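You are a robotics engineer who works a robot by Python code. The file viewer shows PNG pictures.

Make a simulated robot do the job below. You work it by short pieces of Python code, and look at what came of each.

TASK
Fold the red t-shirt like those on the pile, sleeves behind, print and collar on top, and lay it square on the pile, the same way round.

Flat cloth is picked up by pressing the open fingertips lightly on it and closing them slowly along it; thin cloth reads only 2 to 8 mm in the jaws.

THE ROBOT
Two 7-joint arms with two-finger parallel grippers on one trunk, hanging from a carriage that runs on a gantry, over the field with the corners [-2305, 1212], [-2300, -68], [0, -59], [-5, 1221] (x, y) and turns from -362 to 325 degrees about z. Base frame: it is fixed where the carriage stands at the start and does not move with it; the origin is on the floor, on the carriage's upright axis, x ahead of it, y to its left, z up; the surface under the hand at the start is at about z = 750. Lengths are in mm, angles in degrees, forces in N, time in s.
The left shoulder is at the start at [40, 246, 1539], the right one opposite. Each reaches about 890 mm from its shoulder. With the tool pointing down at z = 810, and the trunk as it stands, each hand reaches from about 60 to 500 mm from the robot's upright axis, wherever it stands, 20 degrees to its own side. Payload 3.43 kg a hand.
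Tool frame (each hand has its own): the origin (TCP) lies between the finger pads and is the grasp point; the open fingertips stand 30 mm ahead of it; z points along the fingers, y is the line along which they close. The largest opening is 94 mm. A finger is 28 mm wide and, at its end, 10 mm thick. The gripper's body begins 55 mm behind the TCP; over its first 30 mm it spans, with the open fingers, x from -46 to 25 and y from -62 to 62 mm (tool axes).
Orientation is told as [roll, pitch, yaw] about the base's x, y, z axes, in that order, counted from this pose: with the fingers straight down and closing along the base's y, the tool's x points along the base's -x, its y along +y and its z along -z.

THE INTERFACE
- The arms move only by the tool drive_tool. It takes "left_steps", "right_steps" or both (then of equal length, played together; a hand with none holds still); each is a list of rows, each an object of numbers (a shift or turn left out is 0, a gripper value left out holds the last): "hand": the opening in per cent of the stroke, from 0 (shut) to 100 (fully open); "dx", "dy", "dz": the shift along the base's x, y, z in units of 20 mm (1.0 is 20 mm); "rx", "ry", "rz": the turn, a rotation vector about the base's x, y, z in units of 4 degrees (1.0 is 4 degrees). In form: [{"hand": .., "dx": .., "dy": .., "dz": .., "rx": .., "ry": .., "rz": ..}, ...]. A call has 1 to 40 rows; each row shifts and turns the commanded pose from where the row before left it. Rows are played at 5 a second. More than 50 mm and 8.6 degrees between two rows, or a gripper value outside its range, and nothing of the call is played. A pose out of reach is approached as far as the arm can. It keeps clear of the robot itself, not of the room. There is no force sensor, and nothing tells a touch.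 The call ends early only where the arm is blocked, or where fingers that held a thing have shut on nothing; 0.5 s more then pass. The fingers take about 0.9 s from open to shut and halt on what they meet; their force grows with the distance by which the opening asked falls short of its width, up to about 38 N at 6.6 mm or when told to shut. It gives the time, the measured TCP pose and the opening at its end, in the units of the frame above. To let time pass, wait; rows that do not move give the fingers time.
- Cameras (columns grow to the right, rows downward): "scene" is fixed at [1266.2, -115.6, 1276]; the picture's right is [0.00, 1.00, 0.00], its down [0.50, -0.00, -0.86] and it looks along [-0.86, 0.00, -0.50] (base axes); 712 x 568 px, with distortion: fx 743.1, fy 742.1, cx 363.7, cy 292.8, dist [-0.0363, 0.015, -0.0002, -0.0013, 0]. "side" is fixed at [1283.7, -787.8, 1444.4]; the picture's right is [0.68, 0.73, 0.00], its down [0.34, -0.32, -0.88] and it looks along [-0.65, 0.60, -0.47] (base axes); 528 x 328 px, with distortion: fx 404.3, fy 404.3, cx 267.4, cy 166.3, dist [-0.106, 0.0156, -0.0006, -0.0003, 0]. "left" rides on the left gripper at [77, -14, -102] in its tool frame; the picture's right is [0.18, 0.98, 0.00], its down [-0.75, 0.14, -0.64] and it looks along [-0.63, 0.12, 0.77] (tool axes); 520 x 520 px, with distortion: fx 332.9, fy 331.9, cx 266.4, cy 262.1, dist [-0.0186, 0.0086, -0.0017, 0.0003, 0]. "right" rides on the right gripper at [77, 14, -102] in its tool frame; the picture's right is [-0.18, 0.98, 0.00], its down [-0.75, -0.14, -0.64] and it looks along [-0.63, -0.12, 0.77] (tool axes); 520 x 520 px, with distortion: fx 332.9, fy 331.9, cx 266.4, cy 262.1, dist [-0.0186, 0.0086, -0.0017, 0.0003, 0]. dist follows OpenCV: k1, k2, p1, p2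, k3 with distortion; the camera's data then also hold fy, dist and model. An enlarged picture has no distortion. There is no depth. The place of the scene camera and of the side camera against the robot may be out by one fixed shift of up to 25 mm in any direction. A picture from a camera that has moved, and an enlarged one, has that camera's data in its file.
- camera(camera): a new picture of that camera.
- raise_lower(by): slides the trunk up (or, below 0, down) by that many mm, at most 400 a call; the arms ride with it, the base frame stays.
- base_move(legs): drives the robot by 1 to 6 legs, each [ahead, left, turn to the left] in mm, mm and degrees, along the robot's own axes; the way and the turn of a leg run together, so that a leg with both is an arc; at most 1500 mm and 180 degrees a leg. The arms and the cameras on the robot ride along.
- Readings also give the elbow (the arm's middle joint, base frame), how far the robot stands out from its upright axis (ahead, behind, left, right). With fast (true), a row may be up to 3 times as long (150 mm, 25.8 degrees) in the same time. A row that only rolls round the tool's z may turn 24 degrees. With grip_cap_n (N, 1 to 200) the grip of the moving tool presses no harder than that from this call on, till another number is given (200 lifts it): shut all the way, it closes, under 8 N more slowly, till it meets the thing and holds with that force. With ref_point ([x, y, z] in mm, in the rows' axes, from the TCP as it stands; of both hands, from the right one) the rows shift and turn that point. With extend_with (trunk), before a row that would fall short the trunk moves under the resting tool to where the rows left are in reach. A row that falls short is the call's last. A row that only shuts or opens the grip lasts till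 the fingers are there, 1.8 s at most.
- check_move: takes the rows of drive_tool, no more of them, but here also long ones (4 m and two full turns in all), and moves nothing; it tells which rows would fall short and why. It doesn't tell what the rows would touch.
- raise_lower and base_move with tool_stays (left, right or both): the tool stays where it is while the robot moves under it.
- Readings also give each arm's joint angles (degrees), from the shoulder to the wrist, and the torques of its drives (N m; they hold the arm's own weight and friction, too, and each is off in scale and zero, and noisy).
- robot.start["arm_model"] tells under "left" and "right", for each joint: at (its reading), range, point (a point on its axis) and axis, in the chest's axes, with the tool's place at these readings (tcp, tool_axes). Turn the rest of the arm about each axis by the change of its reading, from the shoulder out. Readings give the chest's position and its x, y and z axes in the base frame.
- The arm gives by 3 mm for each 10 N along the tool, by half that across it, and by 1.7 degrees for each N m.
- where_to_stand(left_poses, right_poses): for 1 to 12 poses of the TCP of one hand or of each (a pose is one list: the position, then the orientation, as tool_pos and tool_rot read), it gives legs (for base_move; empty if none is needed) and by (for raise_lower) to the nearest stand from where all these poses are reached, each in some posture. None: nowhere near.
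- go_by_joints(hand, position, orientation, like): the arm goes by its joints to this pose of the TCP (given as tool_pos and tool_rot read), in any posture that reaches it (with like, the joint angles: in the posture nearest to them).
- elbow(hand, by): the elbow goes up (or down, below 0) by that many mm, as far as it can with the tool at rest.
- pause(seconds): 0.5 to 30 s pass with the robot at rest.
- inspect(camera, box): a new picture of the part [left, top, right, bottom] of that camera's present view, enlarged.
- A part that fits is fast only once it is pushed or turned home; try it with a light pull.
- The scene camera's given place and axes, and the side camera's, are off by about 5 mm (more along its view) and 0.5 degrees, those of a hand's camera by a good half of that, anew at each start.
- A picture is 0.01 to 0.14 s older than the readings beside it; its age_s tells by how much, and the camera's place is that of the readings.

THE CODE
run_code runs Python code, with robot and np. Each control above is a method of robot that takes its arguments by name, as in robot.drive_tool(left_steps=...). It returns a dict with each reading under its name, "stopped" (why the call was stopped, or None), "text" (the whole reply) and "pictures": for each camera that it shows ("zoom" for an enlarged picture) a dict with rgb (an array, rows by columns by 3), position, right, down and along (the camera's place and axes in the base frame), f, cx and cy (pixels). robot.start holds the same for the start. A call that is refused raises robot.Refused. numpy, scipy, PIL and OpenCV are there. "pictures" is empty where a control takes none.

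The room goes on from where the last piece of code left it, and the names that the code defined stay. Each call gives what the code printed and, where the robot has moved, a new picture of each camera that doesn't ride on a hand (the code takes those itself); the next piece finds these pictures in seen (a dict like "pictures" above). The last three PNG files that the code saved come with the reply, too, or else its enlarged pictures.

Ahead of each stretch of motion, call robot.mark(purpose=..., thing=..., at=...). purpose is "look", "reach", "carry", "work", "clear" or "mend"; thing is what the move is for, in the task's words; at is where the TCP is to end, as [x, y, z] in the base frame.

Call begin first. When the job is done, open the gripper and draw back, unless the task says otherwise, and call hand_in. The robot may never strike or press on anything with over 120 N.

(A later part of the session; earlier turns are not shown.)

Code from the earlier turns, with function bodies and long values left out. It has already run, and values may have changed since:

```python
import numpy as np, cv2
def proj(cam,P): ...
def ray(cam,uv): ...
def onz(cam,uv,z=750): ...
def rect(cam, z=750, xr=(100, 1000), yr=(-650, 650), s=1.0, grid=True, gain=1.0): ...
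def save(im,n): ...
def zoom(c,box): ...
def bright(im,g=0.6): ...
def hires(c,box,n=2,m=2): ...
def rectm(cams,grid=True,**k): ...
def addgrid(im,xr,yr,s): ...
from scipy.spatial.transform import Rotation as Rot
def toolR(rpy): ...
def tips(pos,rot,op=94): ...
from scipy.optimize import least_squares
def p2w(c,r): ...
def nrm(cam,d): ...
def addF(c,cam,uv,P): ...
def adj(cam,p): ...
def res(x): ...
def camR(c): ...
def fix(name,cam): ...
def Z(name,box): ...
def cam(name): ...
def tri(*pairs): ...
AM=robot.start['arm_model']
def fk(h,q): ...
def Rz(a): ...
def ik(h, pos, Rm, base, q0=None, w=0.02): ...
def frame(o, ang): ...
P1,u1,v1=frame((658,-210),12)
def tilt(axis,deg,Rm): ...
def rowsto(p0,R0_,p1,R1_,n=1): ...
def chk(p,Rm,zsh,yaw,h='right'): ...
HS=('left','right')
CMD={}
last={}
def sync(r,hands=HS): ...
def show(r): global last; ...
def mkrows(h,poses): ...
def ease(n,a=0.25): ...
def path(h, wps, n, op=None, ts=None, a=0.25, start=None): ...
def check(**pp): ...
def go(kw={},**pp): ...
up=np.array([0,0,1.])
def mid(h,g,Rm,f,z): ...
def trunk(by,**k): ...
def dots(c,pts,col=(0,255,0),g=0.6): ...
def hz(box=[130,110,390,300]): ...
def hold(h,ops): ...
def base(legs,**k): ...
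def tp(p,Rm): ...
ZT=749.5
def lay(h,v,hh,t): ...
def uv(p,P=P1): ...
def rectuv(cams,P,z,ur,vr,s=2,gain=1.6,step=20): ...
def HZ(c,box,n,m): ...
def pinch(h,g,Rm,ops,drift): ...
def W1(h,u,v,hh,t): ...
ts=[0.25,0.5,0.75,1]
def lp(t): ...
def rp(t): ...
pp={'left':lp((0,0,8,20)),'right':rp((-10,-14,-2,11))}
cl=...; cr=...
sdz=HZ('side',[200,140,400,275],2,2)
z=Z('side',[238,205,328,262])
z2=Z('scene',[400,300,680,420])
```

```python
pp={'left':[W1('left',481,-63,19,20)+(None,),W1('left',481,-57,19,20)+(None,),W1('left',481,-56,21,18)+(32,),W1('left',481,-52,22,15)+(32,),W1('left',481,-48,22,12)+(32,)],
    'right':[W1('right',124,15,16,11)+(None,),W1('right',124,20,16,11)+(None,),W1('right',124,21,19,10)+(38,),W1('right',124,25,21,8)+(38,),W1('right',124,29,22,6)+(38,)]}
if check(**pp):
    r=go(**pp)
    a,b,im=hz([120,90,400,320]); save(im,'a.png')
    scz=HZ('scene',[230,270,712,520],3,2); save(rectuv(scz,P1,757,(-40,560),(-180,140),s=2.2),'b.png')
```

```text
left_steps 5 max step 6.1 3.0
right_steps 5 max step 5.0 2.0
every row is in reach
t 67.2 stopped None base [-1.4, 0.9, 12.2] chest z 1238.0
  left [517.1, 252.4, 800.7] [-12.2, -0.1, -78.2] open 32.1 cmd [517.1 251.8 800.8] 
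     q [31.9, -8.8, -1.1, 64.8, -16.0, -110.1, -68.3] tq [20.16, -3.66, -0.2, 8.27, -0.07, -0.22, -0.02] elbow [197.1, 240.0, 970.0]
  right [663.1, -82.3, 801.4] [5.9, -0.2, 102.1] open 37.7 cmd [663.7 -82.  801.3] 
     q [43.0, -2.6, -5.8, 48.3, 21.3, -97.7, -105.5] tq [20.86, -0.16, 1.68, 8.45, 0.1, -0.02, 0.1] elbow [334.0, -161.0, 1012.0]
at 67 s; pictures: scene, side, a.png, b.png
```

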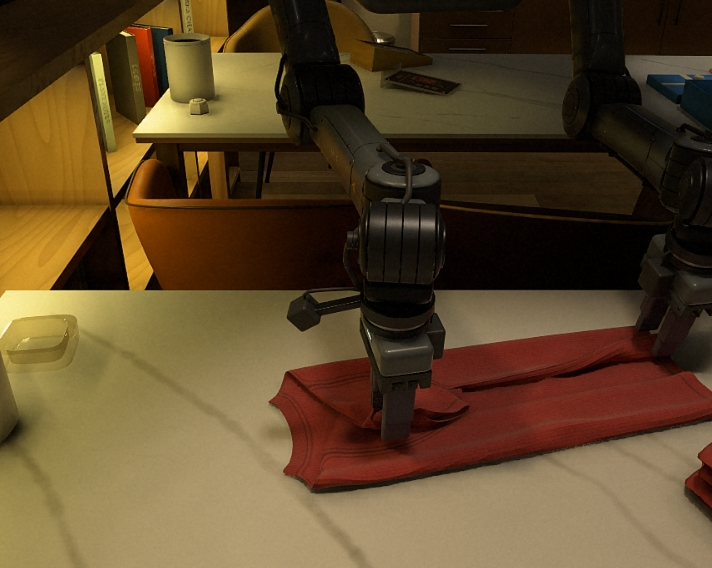

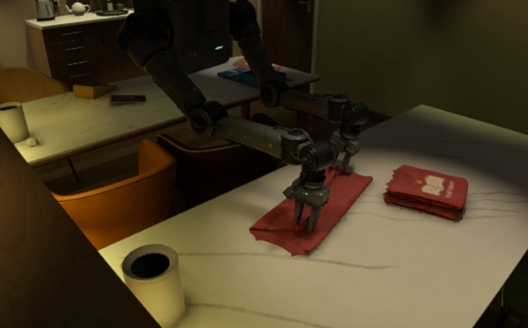

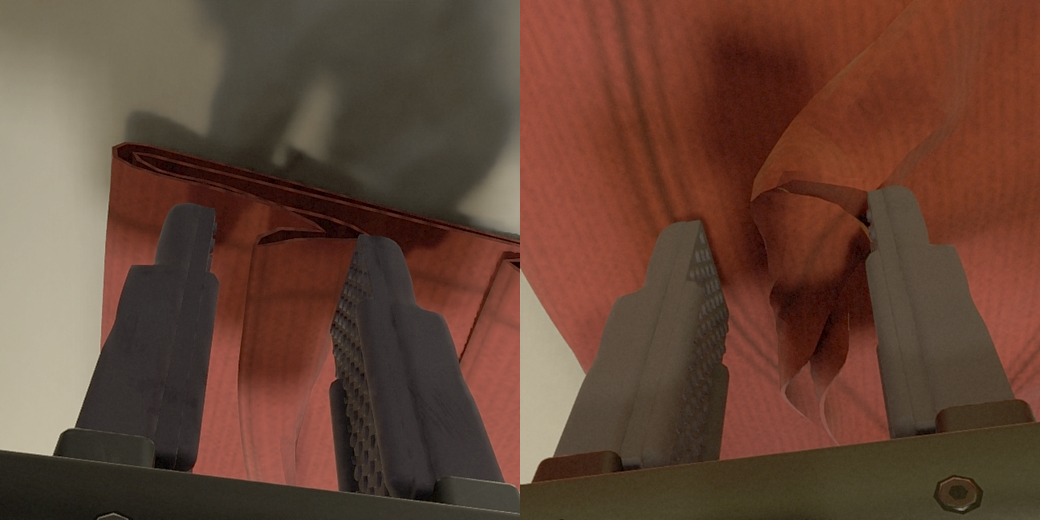

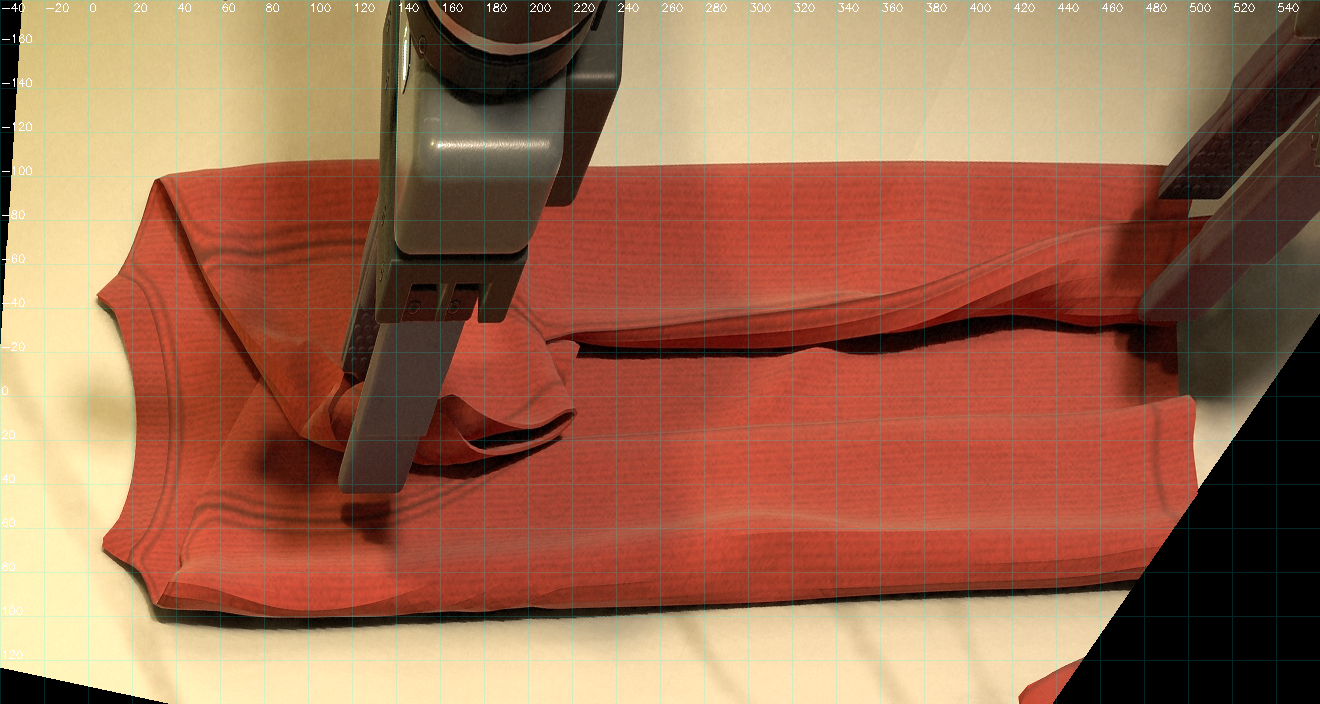

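```python
def rectplane(cams,o,e1,e2,r1,r2,s=6,gain=2.0,step=10):
    A,B=np.meshgrid(np.arange(r1[0],r1[1],1/s),np.arange(r2[1],r2[0],-1/s)); W=o+A[...,None]*e1+B[...,None]*e2; acc=np.zeros(A.shape+(3,),np.uint8)
    for c in cams:
        q=proj(c,W).astype(np.float32); H,Wd=c['rgb'].shape[:2]
        m=(q[...,0]>=0)&(q[...,0]<=Wd-1)&(q[...,1]>=0)&(q[...,1]<=H-1)
        acc[m]=cv2.remap(c['rgb'],q[...,0],q[...,1],cv2.INTER_LINEAR)[m]
    im=np.clip(255*(acc/255.*gain)**0.7,0,255).astype(np.uint8); ov=im.copy()
    for a in range(int(np.ceil(r1[0]/step)*step),int(r1[1]),step):
        x=int(round((a-r1[0])*s)); cv2.line(ov,(x,0),(x,im.shape[0]),(0,255,255),1)
    for b in range(int(np.ceil(r2[0]/step)*step),int(r2[1]),step):
        y=int(round((r2[1]-b)*s)); cv2.line(ov,(0,y),(im.shape[1],y),(0,255,255),1)
    im=cv2.addWeighted(im,0.85,ov,0.15,0)
    for a in range(int(np.ceil(r1[0]/step)*step),int(r1[1]),step): cv2.putText(im,str(a),(int((a-r1[0])*s)+1,11),0,0.36,(255,255,255),1)
    for b in range(int(np.ceil(r2[0]/step)*step),int(r2[1]),step): cv2.putText(im,str(b),(1,int((r2[1]-b)*s)-2),0,0.36,(255,255,255),1)
    return im
lz=HZ('left',[130,100,460,260],3,1)
save(rectplane(lz,P1(495,0,ZT),v1,up,(-115,60),(-10,50),s=7),'a.png')
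z1=Z('side',[280,190,330,235]); z2=Z('scene',[340,380,480,450])
save(bright(z1['rgb']),'b.png'); save(bright(z2['rgb']),'c.png')
```

```text
at 67 s; pictures: a.png, b.png, c.png
```

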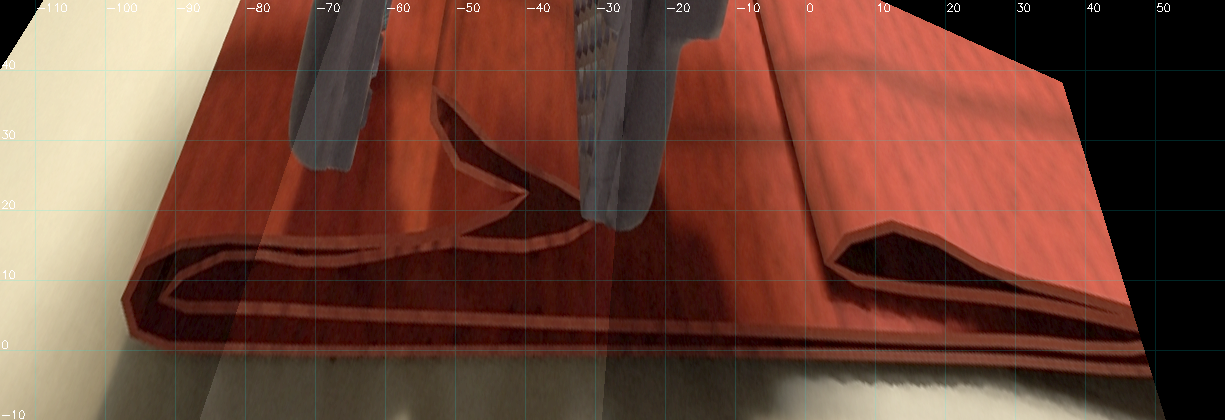

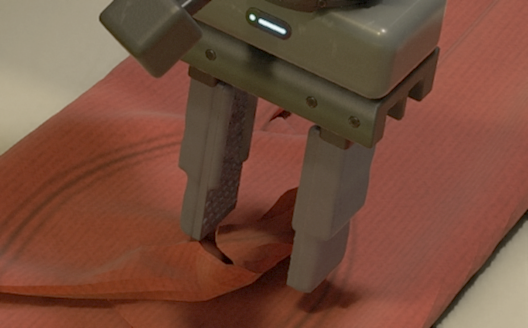

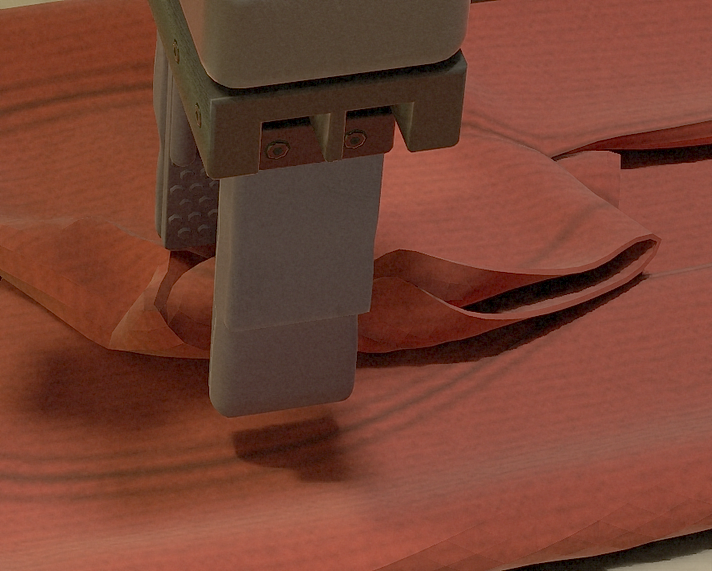

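```python
L_=path('left',[W1('left',481,-48,23,-2),W1('left',481,-30,22,-9),W1('left',481,8,21,-10),W1('left',481,24,40,-8),W1('left',478,30,85,-8)],14,ts=[0.15,0.35,0.65,0.8,1],a=0.1)
R_=path('right',[W1('right',122,22,19,-6),W1('right',122,40,19,-10),W1('right',122,84,19,-10),W1('right',122,96,40,-10),W1('right',118,92,85,-12)],14,ts=[0.15,0.32,0.65,0.8,1],a=0.1)
if check(left=L_,right=R_):
    robot.mark(purpose='work',thing='red t-shirt, smooth the folded side',at=[float(v) for v in R_[-1][0]])
    r=go(left=L_,right=R_)
    cl,cr=cam('left'),cam('right'); save(bright(np.hstack([cl['rgb'],cr['rgb']])),'a.png')
    scz=HZ('scene',[230,270,712,520],3,2); save(rectuv(scz,P1,757,(-40,560),(-180,140),s=2.2),'b.png')
    sdz=HZ('side',[200,140,400,275],2,2); save(rectuv(sdz,P1,757,(-40,560),(-180,140),s=2.2),'c.png')
```

```text
left_steps 14 max step 18.5 7.2
right_steps 14 max step 18.4 6.1
every row is in reach
t 70.6 stopped None base [-1.5, 0.9, 12.2] chest z 1238.1
  left [583.9, 262.9, 863.1] [8.2, -0.2, -78.2] open 32.1 cmd [583.9 262.9 864.2] 
     q [34.1, -6.1, -5.6, 72.2, -18.1, -99.0, -64.5] tq [21.13, -3.09, -0.05, 8.49, 0.14, 0.22, 0.01] elbow [205.0, 256.0, 977.0]
  right [716.2, -76.7, 863.7] [-12.1, -0.1, 102.2] open 37.7 cmd [717.4 -76.7 863.8] 
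     q [42.3, -3.0, -4.5, 59.2, 24.3, -89.5, -109.0] tq [20.6, 0.64, 1.5, 8.51, -0.02, 0.11, 0.09] elbow [331.0, -161.0, 1009.0]
at 71 s; pictures: scene, side, a.png, b.png, c.png
```

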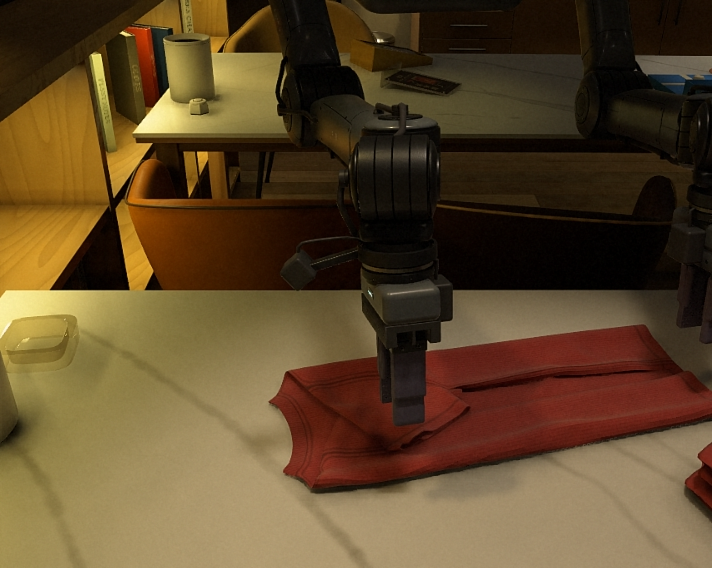

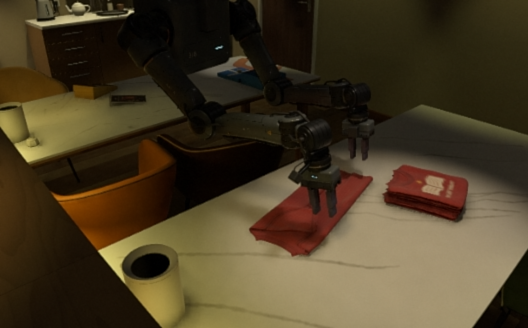

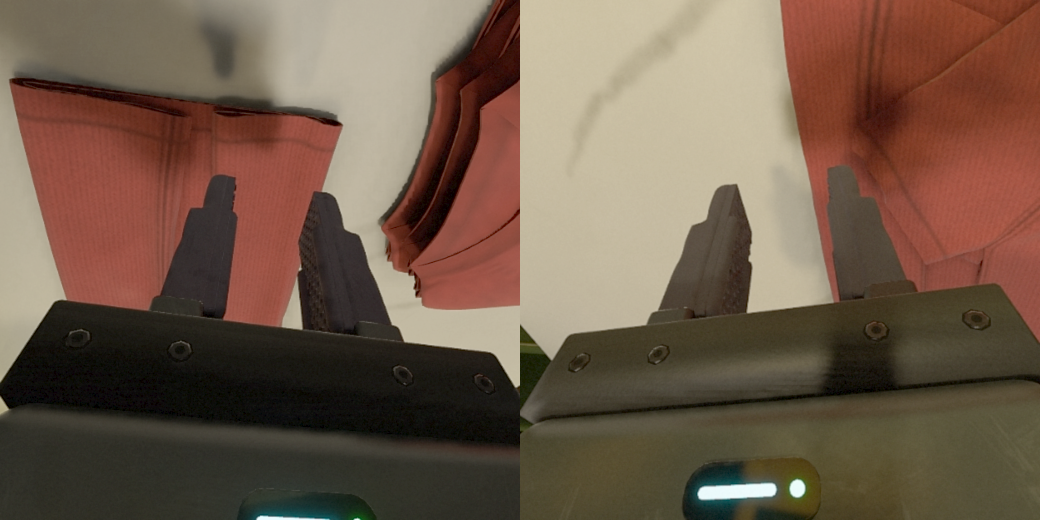

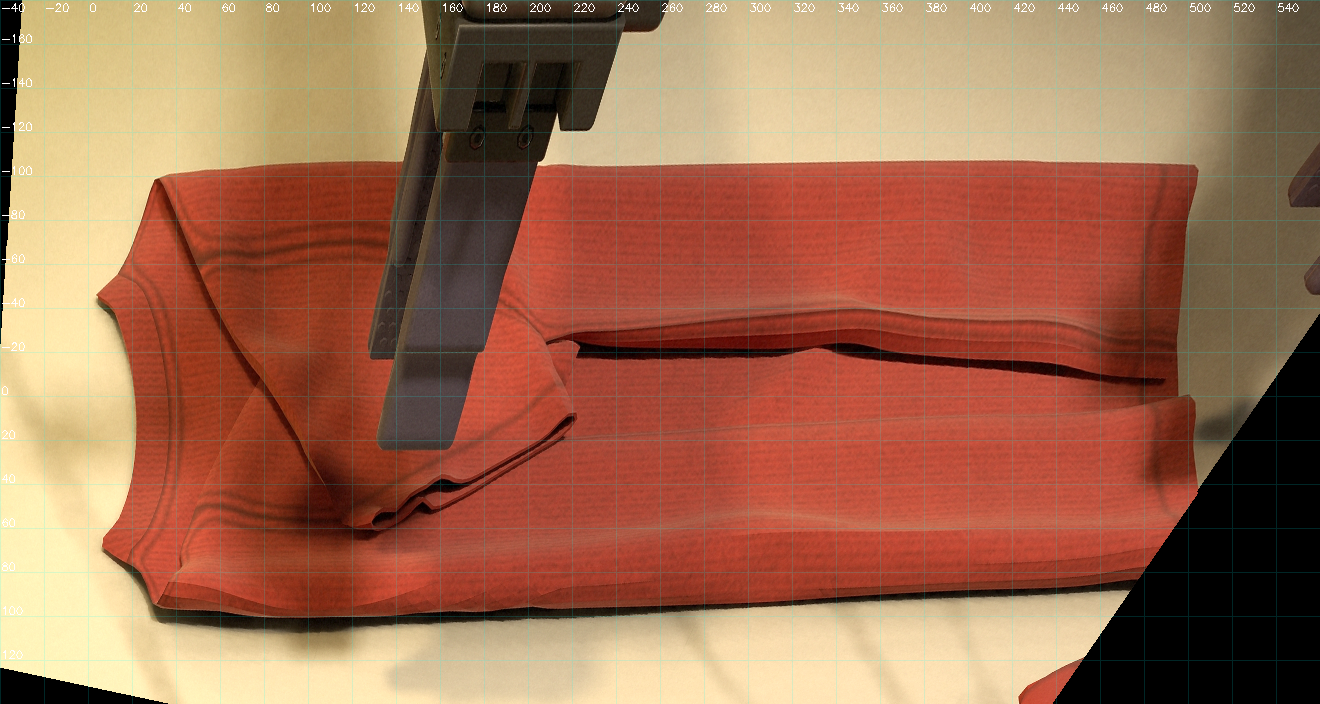

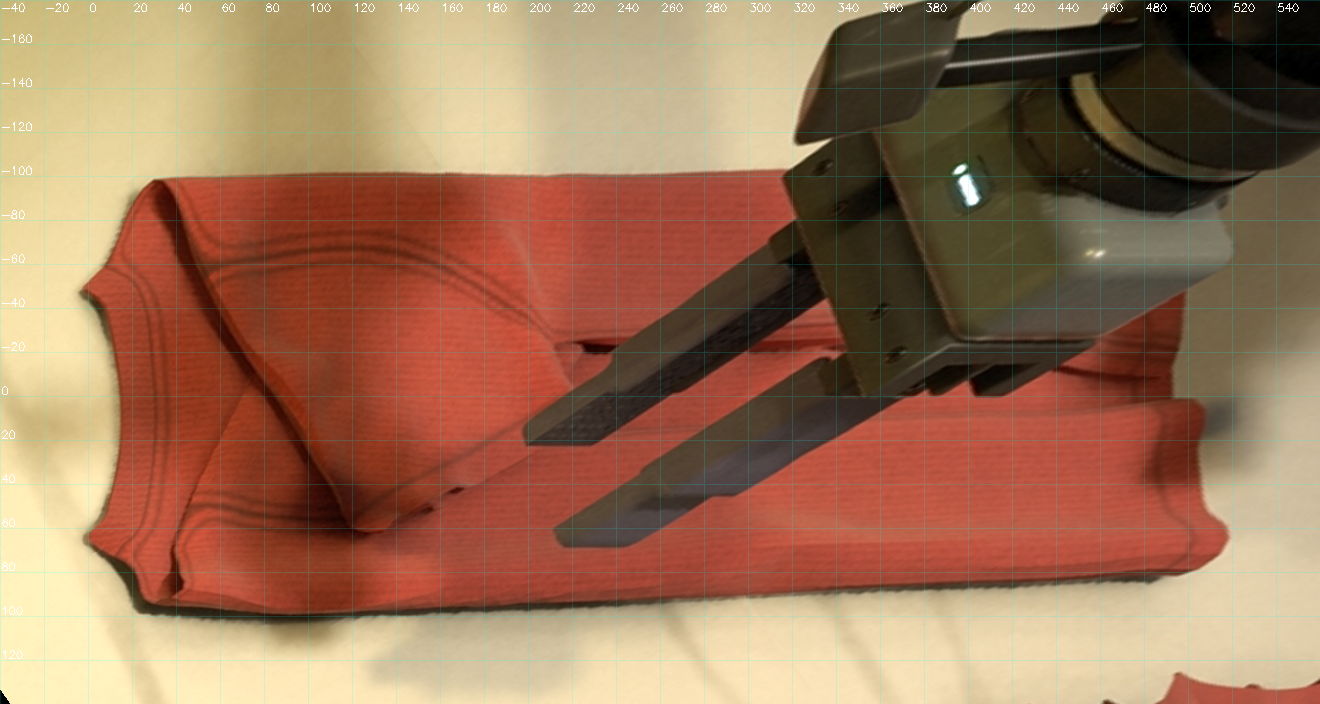

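```python
def segd(a,b,c,d,n=15):
    A=a+np.linspace(0,1,n)[:,None]*(b-a); C=c+np.linspace(0,1,n)[:,None]*(d-c)
    return np.linalg.norm(A[:,None]-C[None],axis=2).min()
def caps(h,q,b):
    t,Rm,pts=fk(h,q); B=Rz(b[2]); o=np.array([b[0],b[1],b[3]]); W=lambda p:B@p+o
    ax=Rm[:,2]
    return [(W(pts[1]),W(pts[3]),52),(W(pts[3]),W(pts[4]),45),(W(pts[4]),W(pts[5]),58),(W(pts[5]),W(t-70*ax),52)]
def clear(ql,qr,b): return round(min(segd(x[0],x[1],y[0],y[1])-x[2]-y[2] for x in caps('left',ql,b) for y in caps('right',qr,b)))
YAW3={'left':-168,'right':12}
def W3(h,u,v,hh,lean,pitch,P=P1):
    # lean: fingers toward +v (wrist nearer the robot); pitch>0: wrist toward +u
    o=P(0,0); uu=P(1,0)-o; vv=P(0,1)-o; dy=np.degrees(np.arctan2(vv[1],vv[0]))-12
    return tp(P(u,v,ZT+hh),tilt(vv,-pitch,tilt(uu,-lean,toolR([0,0,YAW3[h]+dy]))))
print(W3('left',47,76,3,20,30)[1][:,2]@np.array([u1,v1,up]).T)
q0={'left':[50,-5,-5,40,-10,-85,-130],'right':[45,0,0,50,10,-90,0]}
def both(pl_,pr_,b,verbose=True):
    a=ik('left',*pl_,b,q0['left']); c=ik('right',*pr_,b,q0['right'])
    return a,c,clear(a[0],c[0],b)
for b in [(0,-57,-25,1200),(0,-57,-32,1200),(0,-20,-32,1200),(0,20,-38,1200),(0,-57,-25,1240),(0,-57,-32,1240)]:
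    for ll,lr in ((0,15),(0,25),(8,25)):
        a,c,cl_=both(W3('left',47,76,3,ll,-8),W3('right',47,-72,3,lr,-8),b)
        print(b,ll,lr,'L',a[0],a[1],'R',c[0],c[1],'clear',cl_)
```

```text
[-0.46984631  0.34202014 -0.81379768]
(0, -57, -25, 1200) 0 15 L [  66.   -3.   -8.   10.   -0.  -80. -137.] 4.8 R [ 35. -22. -17.  55. -21. -81.  11.] 0.0 clear 40
(0, -57, -25, 1200) 0 25 L [  66.   -3.   -8.   10.   -0.  -80. -137.] 4.8 R [ 25. -22. -19.  67.  -6. -75.  -5.] 0.0 clear 68
(0, -57, -25, 1200) 8 25 L [  55.   -1.  -15.   31.   -6.  -85. -128.] 0.0 R [ 25. -22. -19.  67.  -6. -75.  -5.] 0.0 clear 51
(0, -57, -32, 1200) 0 15 L [  51.    5.   -3.   37.   -9.  -94. -130.] 0.0 R [ 55. -22. -40.  29. -54. -53.  53.] 3.6 clear 46
(0, -57, -32, 1200) 0 25 L [  51.    5.   -3.   37.   -9.  -94. -130.] 0.0 R [ 33. -22. -26.  55. -26. -69.  17.] 0.0 clear 66
(0, -57, -32, 1200) 8 25 L [  45.    7.   -9.   49.   -8.  -93. -127.] 0.0 R [ 33. -22. -26.  55. -26. -69.  17.] 0.0 clear 58
(0, -20, -32, 1200) 0 15 L [  61.    2.   -6.   19.   -4.  -86. -131.] 0.0 R [ 48. -22. -23.  35. -42. -68.  31.] 0.0 clear 50
(0, -20, -32, 1200) 0 25 L [  61.    2.   -6.   19.   -4.  -86. -131.] 0.0 R [ 31. -22. -20.  57. -22. -71.   7.] 0.0 clear 78
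(0, -20, -32, 1200) 8 25 L [  51.    4.  -12.   39.   -6.  -89. -126.] 0.0 R [ 31. -22. -20.  57. -22. -71.   7.] 0.0 clear 65
(0, 20, -38, 1200) 0 15 L [  58.    5.   -3.   25.   -5.  -89. -128.] 0.0 R [ 56. -22. -34.  26. -50. -54.  39.] 10.5 clear 67
(0, 20, -38, 1200) 0 25 L [  58.    5.   -3.   25.   -5.  -89. -128.] 0.0 R [ 41. -22. -23.  44. -34. -63.  17.] 0.0 clear 80
(0, 20, -38, 1200) 8 25 L [  49.    6.   -9.   41.   -5.  -91. -124.] 0.0 R [ 41. -22. -23.  44. -34. -63.  17.] 0.0 clear 54
(0, -57, -25, 1240) 0 15 L [  63.   -3.   -8.   10.   -0.  -75. -137.] 12.6 R [ 35. -22. -18.  49. -14. -75.   4.] 0.0 clear 35
(0, -57, -25, 1240) 0 25 L [  63.   -3.   -8.   10.   -0.  -75. -137.] 12.6 R [ 25. -22. -18.  61.  -4. -69.  -8.] 0.0 clear 69
(0, -57, -25, 1240) 8 25 L [  62.   -4.  -15.   10.   -0.  -72. -133.] 1.3 R [ 25. -22. -18.  61.  -4. -69.  -8.] 0.0 clear 49
(0, -57, -32, 1240) 0 15 L [  55.    5.   -5.   24.   -6.  -84. -131.] 0.0 R [ 51. -22. -39.  28. -44. -53.  43.] 7.0 clear 56
(0, -57, -32, 1240) 0 25 L [  55.    5.   -5.   24.   -6.  -84. -131.] 0.0 R [ 33. -22. -27.  49. -21. -62.  12.] 0.0 clear 74
(0, -57, -32, 1240) 8 25 L [  46.    6.  -10.   41.   -7.  -86. -127.] 0.0 R [ 33. -22. -27.  49. -21. -62.  12.] 0.0 clear 56
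at 71 s; pictures: none, as the robot has not moved
```

```python
for b in [(0,-57,-30,1238),(0,-57,-24,1238)]:
    ql,qr=q0['left'],q0['right']
    for u,hh,pit in ((47,3,-8),(80,70,-5),(110,130,0),(150,200,0),(190,200,5),(230,160,10),(270,100,15),(310,20,20),(350,20,20)):
        a=ik('left',*W3('left',u,76,hh,4,pit),b,ql); c=ik('right',*W3('right',u,-72,hh,22,pit),b,qr); ql,qr=a[0],c[0]
        print(b[1:3],u,hh,'L',a[0],a[1],'R',c[0],c[1],c[3],'clear',clear(a[0],c[0],b))
print()
for b in [(0,200,-28,1238),(0,240,-28,1238),(0,240,-22,1238)]:
    ql,qr=q0['left'],q0['right']
    for u,hh,pit in ((150,200,0),(190,200,5),(230,160,10),(270,100,15),(310,20,20),(350,20,20),(400,20,15),(300,10,0)):
        a=ik('left',*W3('left',u,76,hh,4,pit),b,ql); c=ik('right',*W3('right',u,-72,hh,22,pit),b,qr); ql,qr=a[0],c[0]
        print(b[1:3],u,hh,'L',a[0],a[1],'R',c[0],c[1],c[3],'clear',clear(a[0],c[0],b))
```

```text
(-57, -30) 47 3 L [  53.    3.   -9.   28.   -6.  -83. -130.] 0.0 R [ 33. -22. -24.  49. -20. -66.  11.] 0.0 [ 149. -267.  996.] clear 58
(-57, -30) 80 70 L [  42.    6.   -1.   57.   -9. -100. -133.] 0.0 R [ 34. -22. -31.  59. -31. -76.  28.] 0.0 [ 151. -265.  998.] clear 47
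(-57, -30) 110 130 L [  39.    5.    7.   73.  -10. -109. -138.] 0.0 R [ 50. -22. -42.  55. -66. -71.  73.] 0.0 [ 200. -288. 1057.] clear 22
(-57, -30) 150 200 L [  37.    8.    7.   85.   -0. -114. -148.] 14.6 R [ 82. -22. -80.  55. -77. -26. 118.] 0.2 [ 249. -306. 1201.] clear 3
(-57, -30) 190 200 L [  32.    7.   15.   93.    0. -114. -154.] 14.4 R [ 84. -22. -86.  63. -73. -25. 126.] 14.3 [ 250. -306. 1211.] clear 5
(-57, -30) 230 160 L [  28.    4.   25.   95.    0. -114. -162.] 4.2 R [ 69. -22. -80.  66. -70. -46. 115.] 28.2 [ 236. -298. 1134.] clear 5
(-57, -30) 270 100 L [  25.   -0.   37.   94.   -1. -109. -171.] 0.0 R [ 36. -22. -74.  71. -13. -79.  45.] 39.2 [ 150. -249.  999.] clear -31
(-57, -30) 310 20 L [  26.   -4.   56.   87.  -19.  -99. -171.] 0.0 R [ 35. -22. -84.  64.  -6. -70.  45.] 60.6 [ 141. -243.  991.] clear -58
(-57, -30) 350 20 L [  27.   -3.   63.   87.  -26. -102. -171.] 0.0 R [ 33. -22. -87.  66.  -4. -68.  46.] 76.3 [ 134. -239.  986.] clear -77
(-57, -24) 47 3 L [  63.   -4.  -12.   10.   -0.  -73. -135.] 8.7 R [ 26. -22. -17.  60.  -3. -72.  -8.] 0.0 [ 142. -241.  973.] clear 57
(-57, -24) 80 70 L [  49.    1.   -8.   46.   -2.  -95. -137.] 0.0 R [ 26. -22. -27.  70.   1. -81.  -3.] 0.0 [ 139. -235.  972.] clear 42
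(-57, -24) 110 130 L [  43.    2.   -0.   65.   -3. -105. -141.] 0.0 R [ 29. -21. -37.  75.   4. -89.   2.] 0.0 [ 153. -240.  982.] clear 32
(-57, -24) 150 200 L [  43.    4.    1.   76.    0. -114. -147.] 7.7 R [ 34. -22. -46.  82.  17. -97.  -0.] 9.5 [ 168. -239.  995.] clear 11
(-57, -24) 190 200 L [  38.    4.    9.   85.    0. -114. -153.] 9.2 R [ 35. -22. -54.  81.  11. -97.  11.] 13.0 [ 173. -239. 1001.] clear 0
(-57, -24) 230 160 L [  33.    2.   18.   89.   -0. -114. -160.] 0.0 R [ 36. -22. -60.  76.  -4. -92.  29.] 16.0 [ 173. -237. 1001.] clear -18
(-57, -24) 270 100 L [  28.   -2.   30.   89.   -1. -107. -169.] 0.0 R [ 37. -22. -69.  68. -11. -84.  44.] 24.9 [ 174. -235. 1003.] clear -35
(-57, -24) 310 20 L [  27.   -5.   46.   83.  -15.  -97. -171.] 0.0 R [ 37. -22. -81.  61.  -8. -74.  49.] 45.8 [ 168. -231.  998.] clear -59
(-57, -24) 350 20 L [  28.   -3.   53.   83.  -21.  -99. -171.] 0.0 R [ 35. -22. -83.  63.  -6. -72.  50.] 61.7 [ 163. -228.  994.] clear -62

(200, -28) 150 200 L [  76.  -11.   -6.   15.   -2.  -89. -126.] 0.1 R [  35.  -19.  -11.   83.   -4. -101.  -17.] 0.0 [157. -32. 994.] clear 61
(200, -28) 190 200 L [  57.   -8.   -3.   52.   -4. -103. -128.] 0.0 R [  33.  -16.  -22.   87.   -3. -101.  -11.] 0.0 [144. -35. 982.] clear 56
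(200, -28) 230 160 L [  45.   -6.    2.   66.   -6. -102. -131.] 0.0 R [ 30. -12. -35.  87.  -1. -96.  -4.] 0.0 [125. -48. 967.] clear 50
(200, -28) 270 100 L [  35.   -7.    9.   74.   -9.  -96. -136.] 0.0 R [ 30.  -8. -49.  83.   3. -89.   4.] 0.0 [115. -62. 960.] clear 31
(200, -28) 310 20 L [  27.   -8.   19.   74.  -13.  -86. -141.] 0.0 R [ 32.  -8. -64.  72.   9. -80.  11.] 0.0 [118. -57. 962.] clear 12
(200, -28) 350 20 L [  24.   -9.   24.   80.  -16.  -89. -144.] 0.0 R [ 32. -11. -68.  70.  11. -81.  14.] 0.0 [125. -40. 966.] clear -4
(200, -28) 400 20 L [  21.   -6.   24.   85.  -17.  -94. -144.] 0.0 R [ 29. -15. -67.  69.  11. -81.  15.] 0.0 [121. -12. 965.] clear -6
(200, -28) 300 10 L [  36.    0.   -4.   58.   -7.  -91. -130.] 0.0 R [ 20. -14. -34.  73.  -5. -76.   2.] 0.0 [ 88. -11. 944.] clear 57
(240, -28) 150 200 L [  79.  -14.   -6.   10.   -0.  -83. -125.] 13.7 R [  37.  -18.   -6.   81.   -6. -101.  -21.] 0.0 [161.  -4. 999.] clear 56
(240, -28) 190 200 L [  83.  -16.    7.    3.   44.  -76. -169.] 0.0 R [  33.  -15.  -17.   87.   -5. -100.  -15.] 0.0 [145.  -4. 983.] clear 31
(240, -28) 230 160 L [  80.  -13.   12.    3.   44.  -74. -171.] 20.7 R [ 30. -11. -29.  88.  -3. -96.  -8.] 0.0 [122. -15. 965.] clear 32
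(240, -28) 270 100 L [  74.   -9.   17.    3.   39.  -70. -171.] 38.2 R [ 29.  -6. -44.  85.   2. -88.   0.] 0.0 [105. -32. 955.] clear 42
(240, -28) 310 20 L [  67.   -4.   25.    3.   28.  -63. -171.] 48.7 R [ 30.  -4. -60.  75.   9. -79.   7.] 0.0 [106. -35. 956.] clear 74
(240, -28) 350 20 L [  66.   -0.   24.    3.   25.  -68. -171.] 61.7 R [ 31.  -7. -65.  74.  11. -81.  10.] 0.0 [112. -21. 958.] clear 72
(240, -28) 400 20 L [  65.    2.   18.    3.   27.  -73. -171.] 70.2 R [ 28. -11. -64.  74.  11. -81.  11.] 0.0 [109.   6. 955.] clear 61
(240, -28) 300 10 L [  66.  -10.   10.    3.   41.  -64. -171.] 12.1 R [ 20. -14. -28.  75.  -6. -77.  -3.] 0.0 [ 84.  23. 941.] clear 40
(240, -22) 150 200 L [  78.  -19.   -7.   10.   -0.  -80. -125.] 27.7 R [  34.  -14.   -2.   88.   -4. -103.  -22.] 0.0 [170.  -4. 983.] clear 59
(240, -22) 190 200 L [  79.  -17.   -3.   10.   -0.  -82. -128.] 2.5 R [  31.  -11.  -13.   93.   -4. -103.  -15.] 0.0 [153.  -8. 969.] clear 63
(240, -22) 230 160 L [  80.  -19.   13.    3.   42.  -70. -171.] 8.1 R [ 27.  -6. -26.  94.  -2. -98.  -7.] 0.0 [128. -23. 952.] clear 30
(240, -22) 270 100 L [  74.  -15.   18.    3.   36.  -66. -171.] 25.7 R [ 26.  -1. -41.  91.   2. -91.   2.] 0.0 [113. -46. 945.] clear 38
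(240, -22) 310 20 L [  67.   -9.   24.    3.   26.  -60. -171.] 35.9 R [ 29.   2. -57.  81.   9. -82.  10.] 0.0 [116. -54. 949.] clear 68
(240, -22) 350 20 L [  66.   -6.   23.    3.   24.  -64. -171.] 49.2 R [ 30.  -1. -63.  80.  11. -84.  13.] 0.0 [125. -41. 952.] clear 64
(240, -22) 400 20 L [  66.   -4.   17.    3.   26.  -70. -171.] 58.0 R [ 27.  -5. -62.  79.  11. -84.  14.] 0.0 [122. -12. 947.] clear 66
(240, -22) 300 10 L [  66.  -16.    9.    3.   38.  -61. -171.] 0.0 R [ 17. -10. -25.  81.  -7. -79.  -1.] 0.0 [ 86.  17. 929.] clear 29
at 71 s; pictures: none, as the robot has not moved
```

```python
L_=path('left',[W3('left',290,35,75,10,0)],14,op=40); 
L_=path('left',[(W3('left',290,35,75,10,0)[0],tilt(u1,-10,toolR([0,0,-125])))],14,op=40)
R_=path('right',[W3('right',55,-72,70,22,-4)],14,op=40)
if check(left=L_,right=R_):
    robot.mark(purpose='reach',thing='red t-shirt, shoulder corners',at=[float(v) for v in W3('right',47,-72,3,22,-4)[0]])
    r=go(left=L_,right=R_)
def leg_to(x,y,th):
    bx,by,bh=last['robot x, y, heading']; dth=th-bh
    d=Rz(-bh)@np.array([x-bx,y-by,0]); a=np.radians(dth)
    if abs(a)>1e-3:
        V=np.array([[np.sin(a)/a,-(1-np.cos(a))/a],[(1-np.cos(a))/a,np.sin(a)/a]]); d=np.linalg.solve(V,d[:2])
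    return [float(round(d[0],1)),float(round(d[1],1)),float(round(dth,1))]
print(leg_to(-3,-55,-30))
for b in ((-1.5,0.9,12.2,1238),(-2,-27,-9,1238),(-3,-55,-30,1238)):
    print([ik(h,*CMD[h],b,last[h+'_joint angles']) for h in HS])
```

```text
left_steps 14 max step 16.5 4.1
right_steps 14 max step 15.9 8.0
every row is in reach
t 73.8 stopped None base [-1.5, 0.9, 12.2] chest z 1238.6
  left [627.6, 80.5, 853.1] [6.8, 7.3, -124.6] open 40.1 cmd [626.8  79.9 854. ] 
     q [47.6, -16.4, -22.8, 45.7, -24.9, -86.0, -84.4] tq [21.54, -7.06, 1.74, 9.24, 0.14, 0.06, 0.02] elbow [261.0, 198.0, 1043.0]
  right [565.5, -175.7, 846.9] [4.2, -22.0, 10.1] open 40.7 cmd [ 565.5 -175.4  847.2] 
     q [12.8, 3.4, -5.9, 102.3, 68.8, -96.2, -60.6] tq [12.01, 2.73, 2.13, 7.79, -0.36, 0.02, 0.13] elbow [196.0, -227.0, 915.0]
[7.3, -56.7, -42.2]
[(array([ 48., -17., -23.,  45., -25., -86., -84.]), np.float64(0.0), np.float64(0.0), array([ 260.,  198., 1044.])), (array([ 13.,   4.,  -6., 102.,  69., -97., -61.]), np.float64(0.0), np.float64(0.0), array([ 197., -226.,  915.]))]
[(array([  29.,   -2.,   -1.,   80.,  -28., -101.,  -88.]), np.float64(0.0), np.float64(0.0), array([263., 170., 957.])), (array([ 24., -17., -15.,  81.,  58., -85., -59.]), np.float64(0.0), np.float64(0.0), array([ 172., -194.,  957.]))]
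[(array([  14.,    2.,   29.,  102.,  -26., -107.,  -99.]), np.float64(0.0), np.float64(0.0), array([262., 106., 917.])), (array([ 34., -22., -28.,  59., -24., -77.,  18.]), np.float64(0.1), np.float64(0.0), array([ 148., -264.,  997.]))]
at 74 s; pictures: scene, side
```

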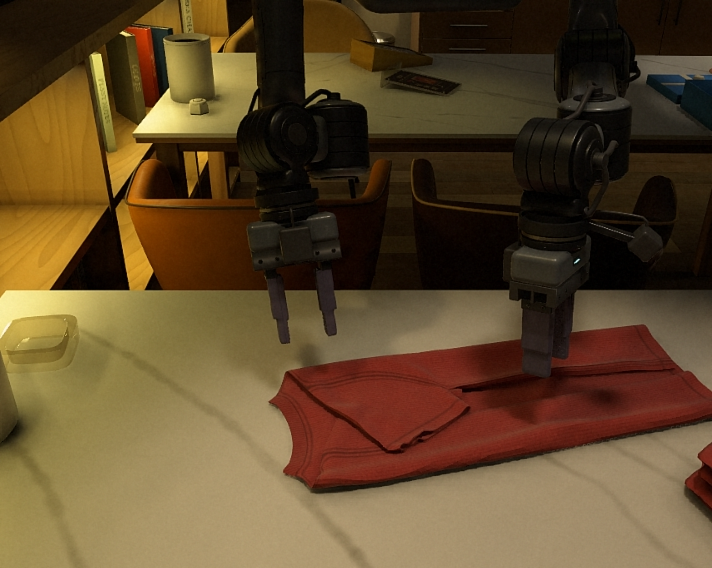

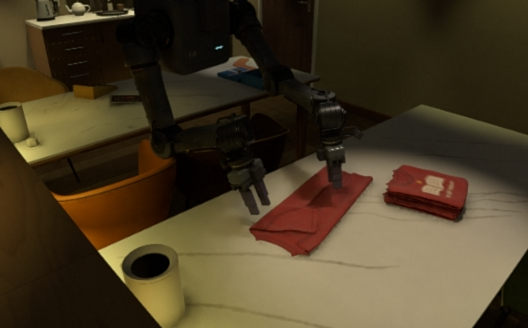

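```python
r=base([leg_to(-8,-54,-30)],tool_stays='both')
print(r['text'][:300])
```

```text
t 76.5 stopped None base [0.7, -20.7, -1.2] chest z 1238.6
  left [627.3, 80.8, 853.0] [6.9, 7.5, -124.6] open 40.1 cmd [627.3  80.8 853. ] 
     q [35.5, -5.6, -9.4, 68.8, -31.2, -96.3, -82.2] tq [21.03, -3.65, 1.2, 8.49, 0.15, 0.09, -0.01] elbow [264.0, 186.0, 982.0]
  right [565.4, -175.2, 846.7] [4.0, -22.3, 10.3] open 40.7 cmd [ 565.4 -175.2  846.7] 
     q [20.1, -9.0, -13.3, 90.3, 61.4, -88.8, -58.9] tq [14.26, -2.85, 0.88, 7.8, -0.4, 0.13, 0.07] elbow [179.0, -207.0, 936.0]
clock: 76.5
left_tool_pos: [627.3, 80.8, 853.0]
left_tool_rot: [6.9, 7.5, -124.6]
left_opening: 40.1
left_joint angles: [35.5, -5.6, -9.4, 68.8, -31.2, -96.3, -82.2]
left_joint torques: [21.03, -3.65, 1.2, 8.49, 0.15, 0.09, -0.01]
left_elbow: [264.0, 186.0, 982.0]
right_tool_pos: [565.4, -175.2, 846
at 76 s; pictures: scene, side
```

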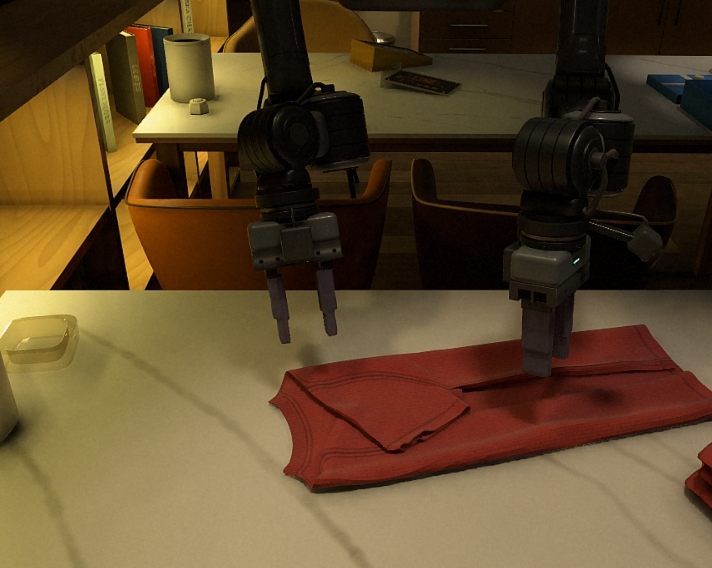

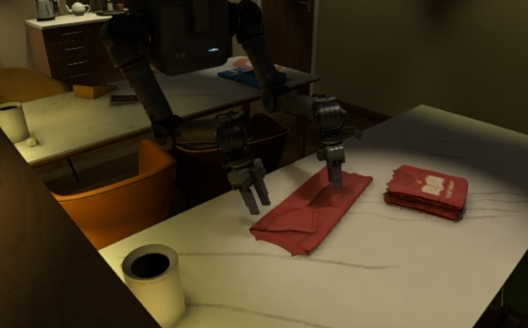

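```python
print(r['text'][380:]); print([k for k in r])
```

```text
20.1, -9.0, -13.3, 90.3, 61.4, -88.8, -58.9]
right_joint torques: [14.26, -2.85, 0.88, 7.8, -0.4, 0.13, 0.07]
right_elbow: [179.0, -207.0, 936.0]
trunk travel left (down, up): [-392.0, 389.0]
robot x, y, heading: [0.7, -20.7, -1.2]
stands out: [670.0, 90.0, 310.0, 310.0]
chest position: [-0.2, -17.7, 1238.6]
chest axes: [[0.9998, -0.0184, 0.0001], [0.0184, 0.9998, 0.0002], [-0.0001, -0.0001, 1.0]]
cut short: leg 1
['stopped', 'text', 'clock', 'left_tool_pos', 'left_tool_rot', 'left_opening', 'left_joint angles', 'left_joint torques', 'left_elbow', 'right_tool_pos', 'right_tool_rot', 'right_opening', 'right_joint angles', 'right_joint torques', 'right_elbow', 'trunk travel left (down, up)', 'robot x, y, heading', 'stands out', 'chest position', 'chest axes', 'cut short', 'pictures']
at 76 s; pictures: none, as the robot has not moved
```

```python
print(leg_to(-10,-52,-30.5))
r=base([leg_to(-10,-52,-30.5)],tool_stays='both'); print(r.get('cut short'))
```

```text
[-1.8, -33.4, -29.3]
t 77.3 stopped None base [-4.6, -20.4, -3.0] chest z 1238.6
  left [626.9, 80.2, 853.3] [7.0, 7.5, -124.6] open 40.1 cmd [626.9  80.2 853.3] 
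     q [33.9, -4.6, -7.2, 71.5, -31.8, -97.4, -82.4] tq [20.72, -2.89, 0.81, 8.41, 0.31, 0.04, 0.03] elbow [264.1, 182.0, 976.0]
  right [565.5, -176.3, 846.1] [4.0, -22.3, 10.3] open 40.7 cmd [ 565.5 -176.3  846.1] 
     q [20.9, -10.9, -13.8, 88.4, 60.2, -87.7, -58.7] tq [14.92, -4.28, 0.73, 7.84, -0.55, 0.08, 0.06] elbow [177.0, -204.0, 940.0]
leg 1
at 77 s; pictures: scene, side
```

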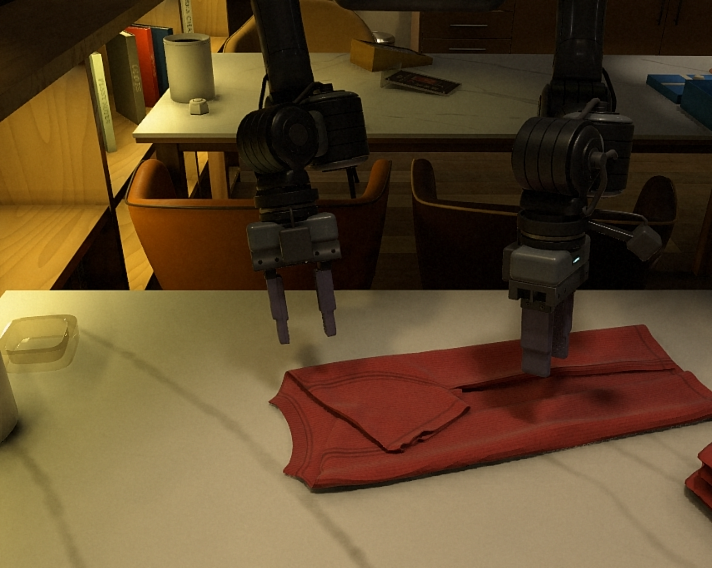

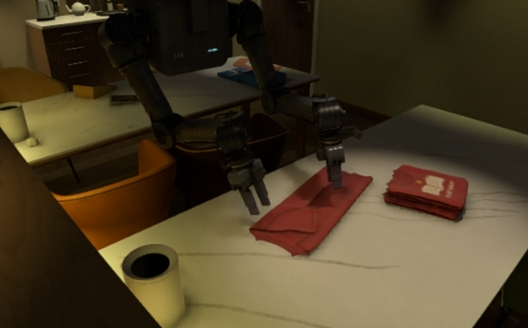

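```python
print(r['text'][-200:])
def emu(pose,b_to):
    # pose in the world for a robot at b_to -> the same relative pose for the robot as it stands
    bx,by,bh=last['robot x, y, heading']; cz=last['chest position'][2]
    M=Rz(bh-b_to[2]); return (M@(np.array(pose[0])-[b_to[0],b_to[1],b_to[3]])+[bx,by,cz],M@pose[1])+tuple(pose[2:])
bx,by,bh=last['robot x, y, heading']
seq=[(bx+(-6-bx)*f,by+(-52-by)*f,bh+(-30.5-bh)*f,1238.6) for f in np.linspace(0.1,1,10)]
check(**{h:[emu(CMD[h]+(None,),b) for b in seq] for h in HS})
```

```text
: [-4.6, -20.4, -3.0]
stands out: [660.0, 90.0, 310.0, 310.0]
chest position: [-0.4, -20.1, 1238.6]
chest axes: [[0.9988, -0.0497, 0.0], [0.0497, 0.9988, -0.0001], [0.0, 0.0001, 1.0]]
cut short: leg 1
left_steps 10 max step 34.1 2.8
right_steps 10 max step 31.4 2.8
every row is in reach
at 77 s; pictures: scene, side
```

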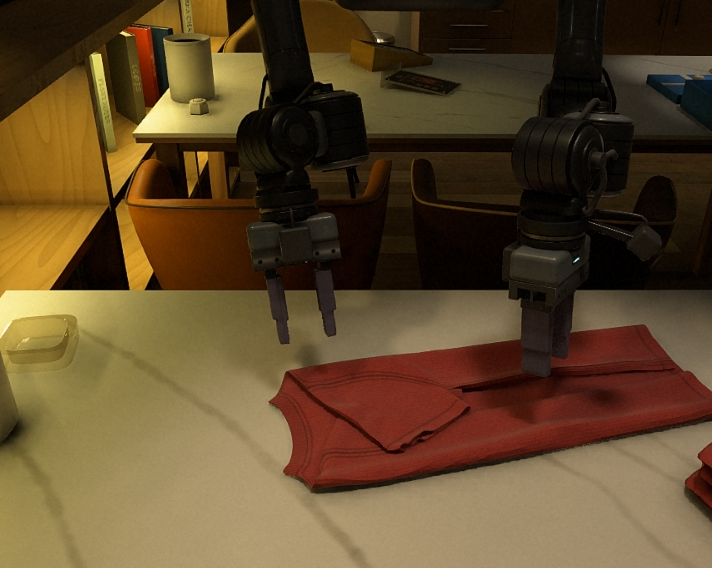

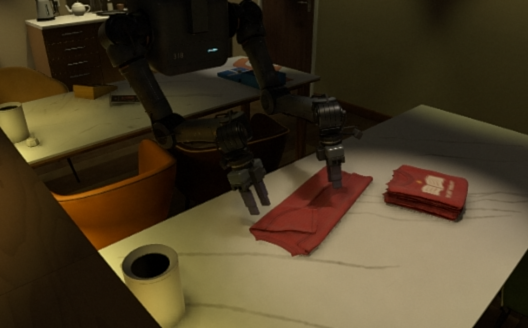

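```python
r=base([[0,0,-28.5]],tool_stays='both'); print(r.get('cut short'),r['chest position'])
```

```text
t 78.0 stopped None base [-2.6, -23.4, -3.1] chest z 1238.6
  left [627.2, 79.2, 853.2] [7.0, 7.5, -124.8] open 40.1 cmd [627.2  79.2 853.2] 
     q [33.5, -4.4, -6.6, 72.2, -31.9, -97.7, -82.5] tq [20.13, -2.49, 0.88, 9.18, 0.08, 0.03, -0.02] elbow [265.0, 181.0, 974.0]
  right [565.7, -177.0, 846.3] [4.0, -22.3, 10.2] open 40.7 cmd [ 565.7 -177.   846.3] 
     q [21.1, -11.5, -13.8, 87.8, 59.8, -87.4, -58.7] tq [15.11, -4.11, 0.49, 7.73, -0.51, 0.16, 0.11] elbow [176.0, -203.0, 941.0]
leg 1 [-0.3, -20.1, 1238.6]
at 78 s; pictures: scene, side
```

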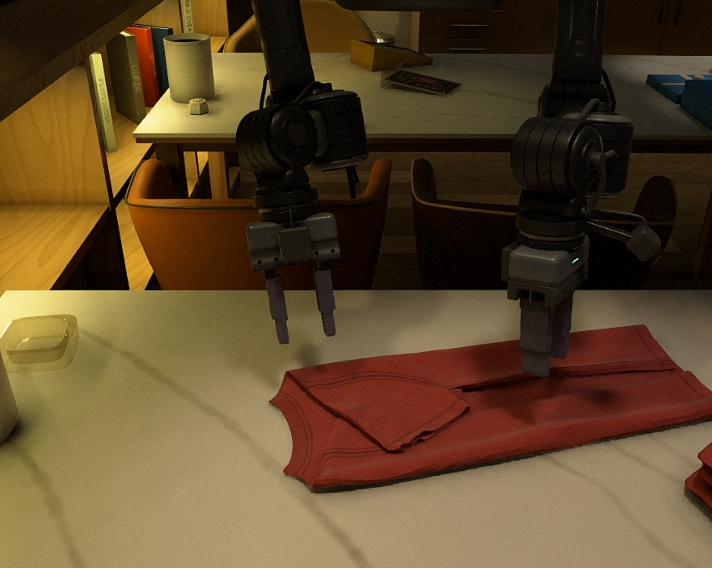

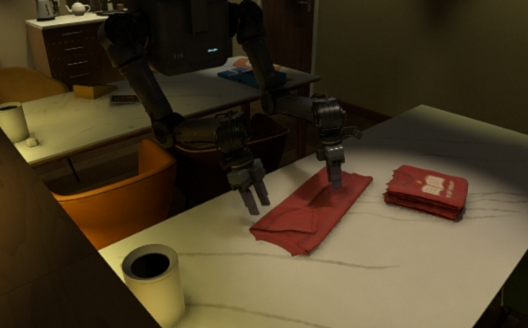

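```python
def ikq2(h,pos,Rm,b,q0_,q2):
    B=Rz(b[2]); o=np.array([b[0],b[1],b[3]]); p=B.T@(np.array(pos)-o); Rt=B.T@Rm; rg=np.array(AM[h]['range'])
    q0_=np.clip(np.array(q0_,float),rg[:,0]+1.1,rg[:,1]-1.1)
    def f(q):
        a,c,_=fk(h,q); return np.r_[a-p,Rot.from_matrix(c@Rt.T).as_rotvec()*200,(q[1]-q2)*0.5,(q-q0_)*0.005]
    s=least_squares(f,q0_,bounds=(rg[:,0]+1,rg[:,1]-1)); e=f(s.x)
    return s.x.round(0),round(np.linalg.norm(e[:6]),1),(B@fk(h,s.x)[2][3]+o).round(0)
for th in (-3.1,-17,-31.5):
    q=last['right_joint angles']
    for q2 in (-20,-12,-5,5,15,30):
        o_=ikq2('right',*CMD['right'],(-0.3,-20,th,1238.6),q,q2); q=o_[0]; print(th,q2,o_)
```

```text
-3.1 -20 (array([ 26., -20.,  -5.,  82.,  83., -80., -88.]), np.float64(0.1), array([ 201., -160.,  967.]))
-3.1 -12 (array([ 22., -12., -13.,  87.,  66., -87., -65.]), np.float64(0.0), array([ 182., -199.,  944.]))
-3.1 -5 (array([ 16.,  -8.,  -7.,  94.,   4., -89., -10.]), np.float64(0.3), array([ 149., -222.,  924.]))
-3.1 5 (array([ 28.,   3.,  -7.,  83., -83., -77.,  77.]), np.float64(1.2), array([ 214., -293.,  956.]))
-3.1 15 (array([ 35.,  15., -25.,  83., -83., -62.,  92.]), np.float64(0.0), array([ 236., -354.,  985.]))
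-3.1 30 (array([ 54.,  30., -61.,  86., -70., -39., 110.]), np.float64(0.0), array([ 275., -427., 1070.]))
-17 -20 (array([ 24., -20., -18.,  77.,  36., -83., -42.]), np.float64(0.0), array([ 152., -193.,  963.]))
-17 -12 (array([ 26., -12., -14.,  78., -30., -83.,  19.]), np.float64(0.0), array([ 152., -242.,  955.]))
-17 -5 (array([ 35.,  -5., -20.,  70., -63., -74.,  58.]), np.float64(0.0), array([ 185., -292.,  979.]))
-17 5 (array([ 47.,   5., -42.,  68., -71., -55.,  83.]), np.float64(0.0), array([ 216., -352., 1024.]))
-17 15 (array([ 71.,  13., -86.,  71., -60., -23., 110.]), np.float64(0.1), array([ 258., -404., 1130.]))
-17 30 (array([ 71.,  13., -87.,  72., -60., -23., 111.]), np.float64(1.2), array([ 258., -406., 1131.]))
-31.5 -20 (array([ 35., -20., -26.,  59., -31., -75.,  21.]), np.float64(0.0), array([ 147., -247.,  999.]))
-31.5 -12 (array([ 54., -12., -50.,  48., -60., -50.,  68.]), np.float64(0.0), array([ 189., -314., 1062.]))
-31.5 -5 (array([ 70.,  -9., -83.,  49., -59., -21.,  94.]), np.float64(0.4), array([ 214., -340., 1127.]))
-31.5 5 (array([ 70.,  -9., -84.,  49., -59., -21.,  95.]), np.float64(1.3), array([ 214., -342., 1128.]))
-31.5 15 (array([ 70.,  -9., -84.,  50., -59., -21.,  95.]), np.float64(2.2), array([ 213., -344., 1127.]))
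-31.5 30 (array([ 70.,  -8., -84.,  51., -59., -21.,  95.]), np.float64(3.5), array([ 212., -346., 1127.]))
at 78 s; pictures: none, as the robot has not moved
```

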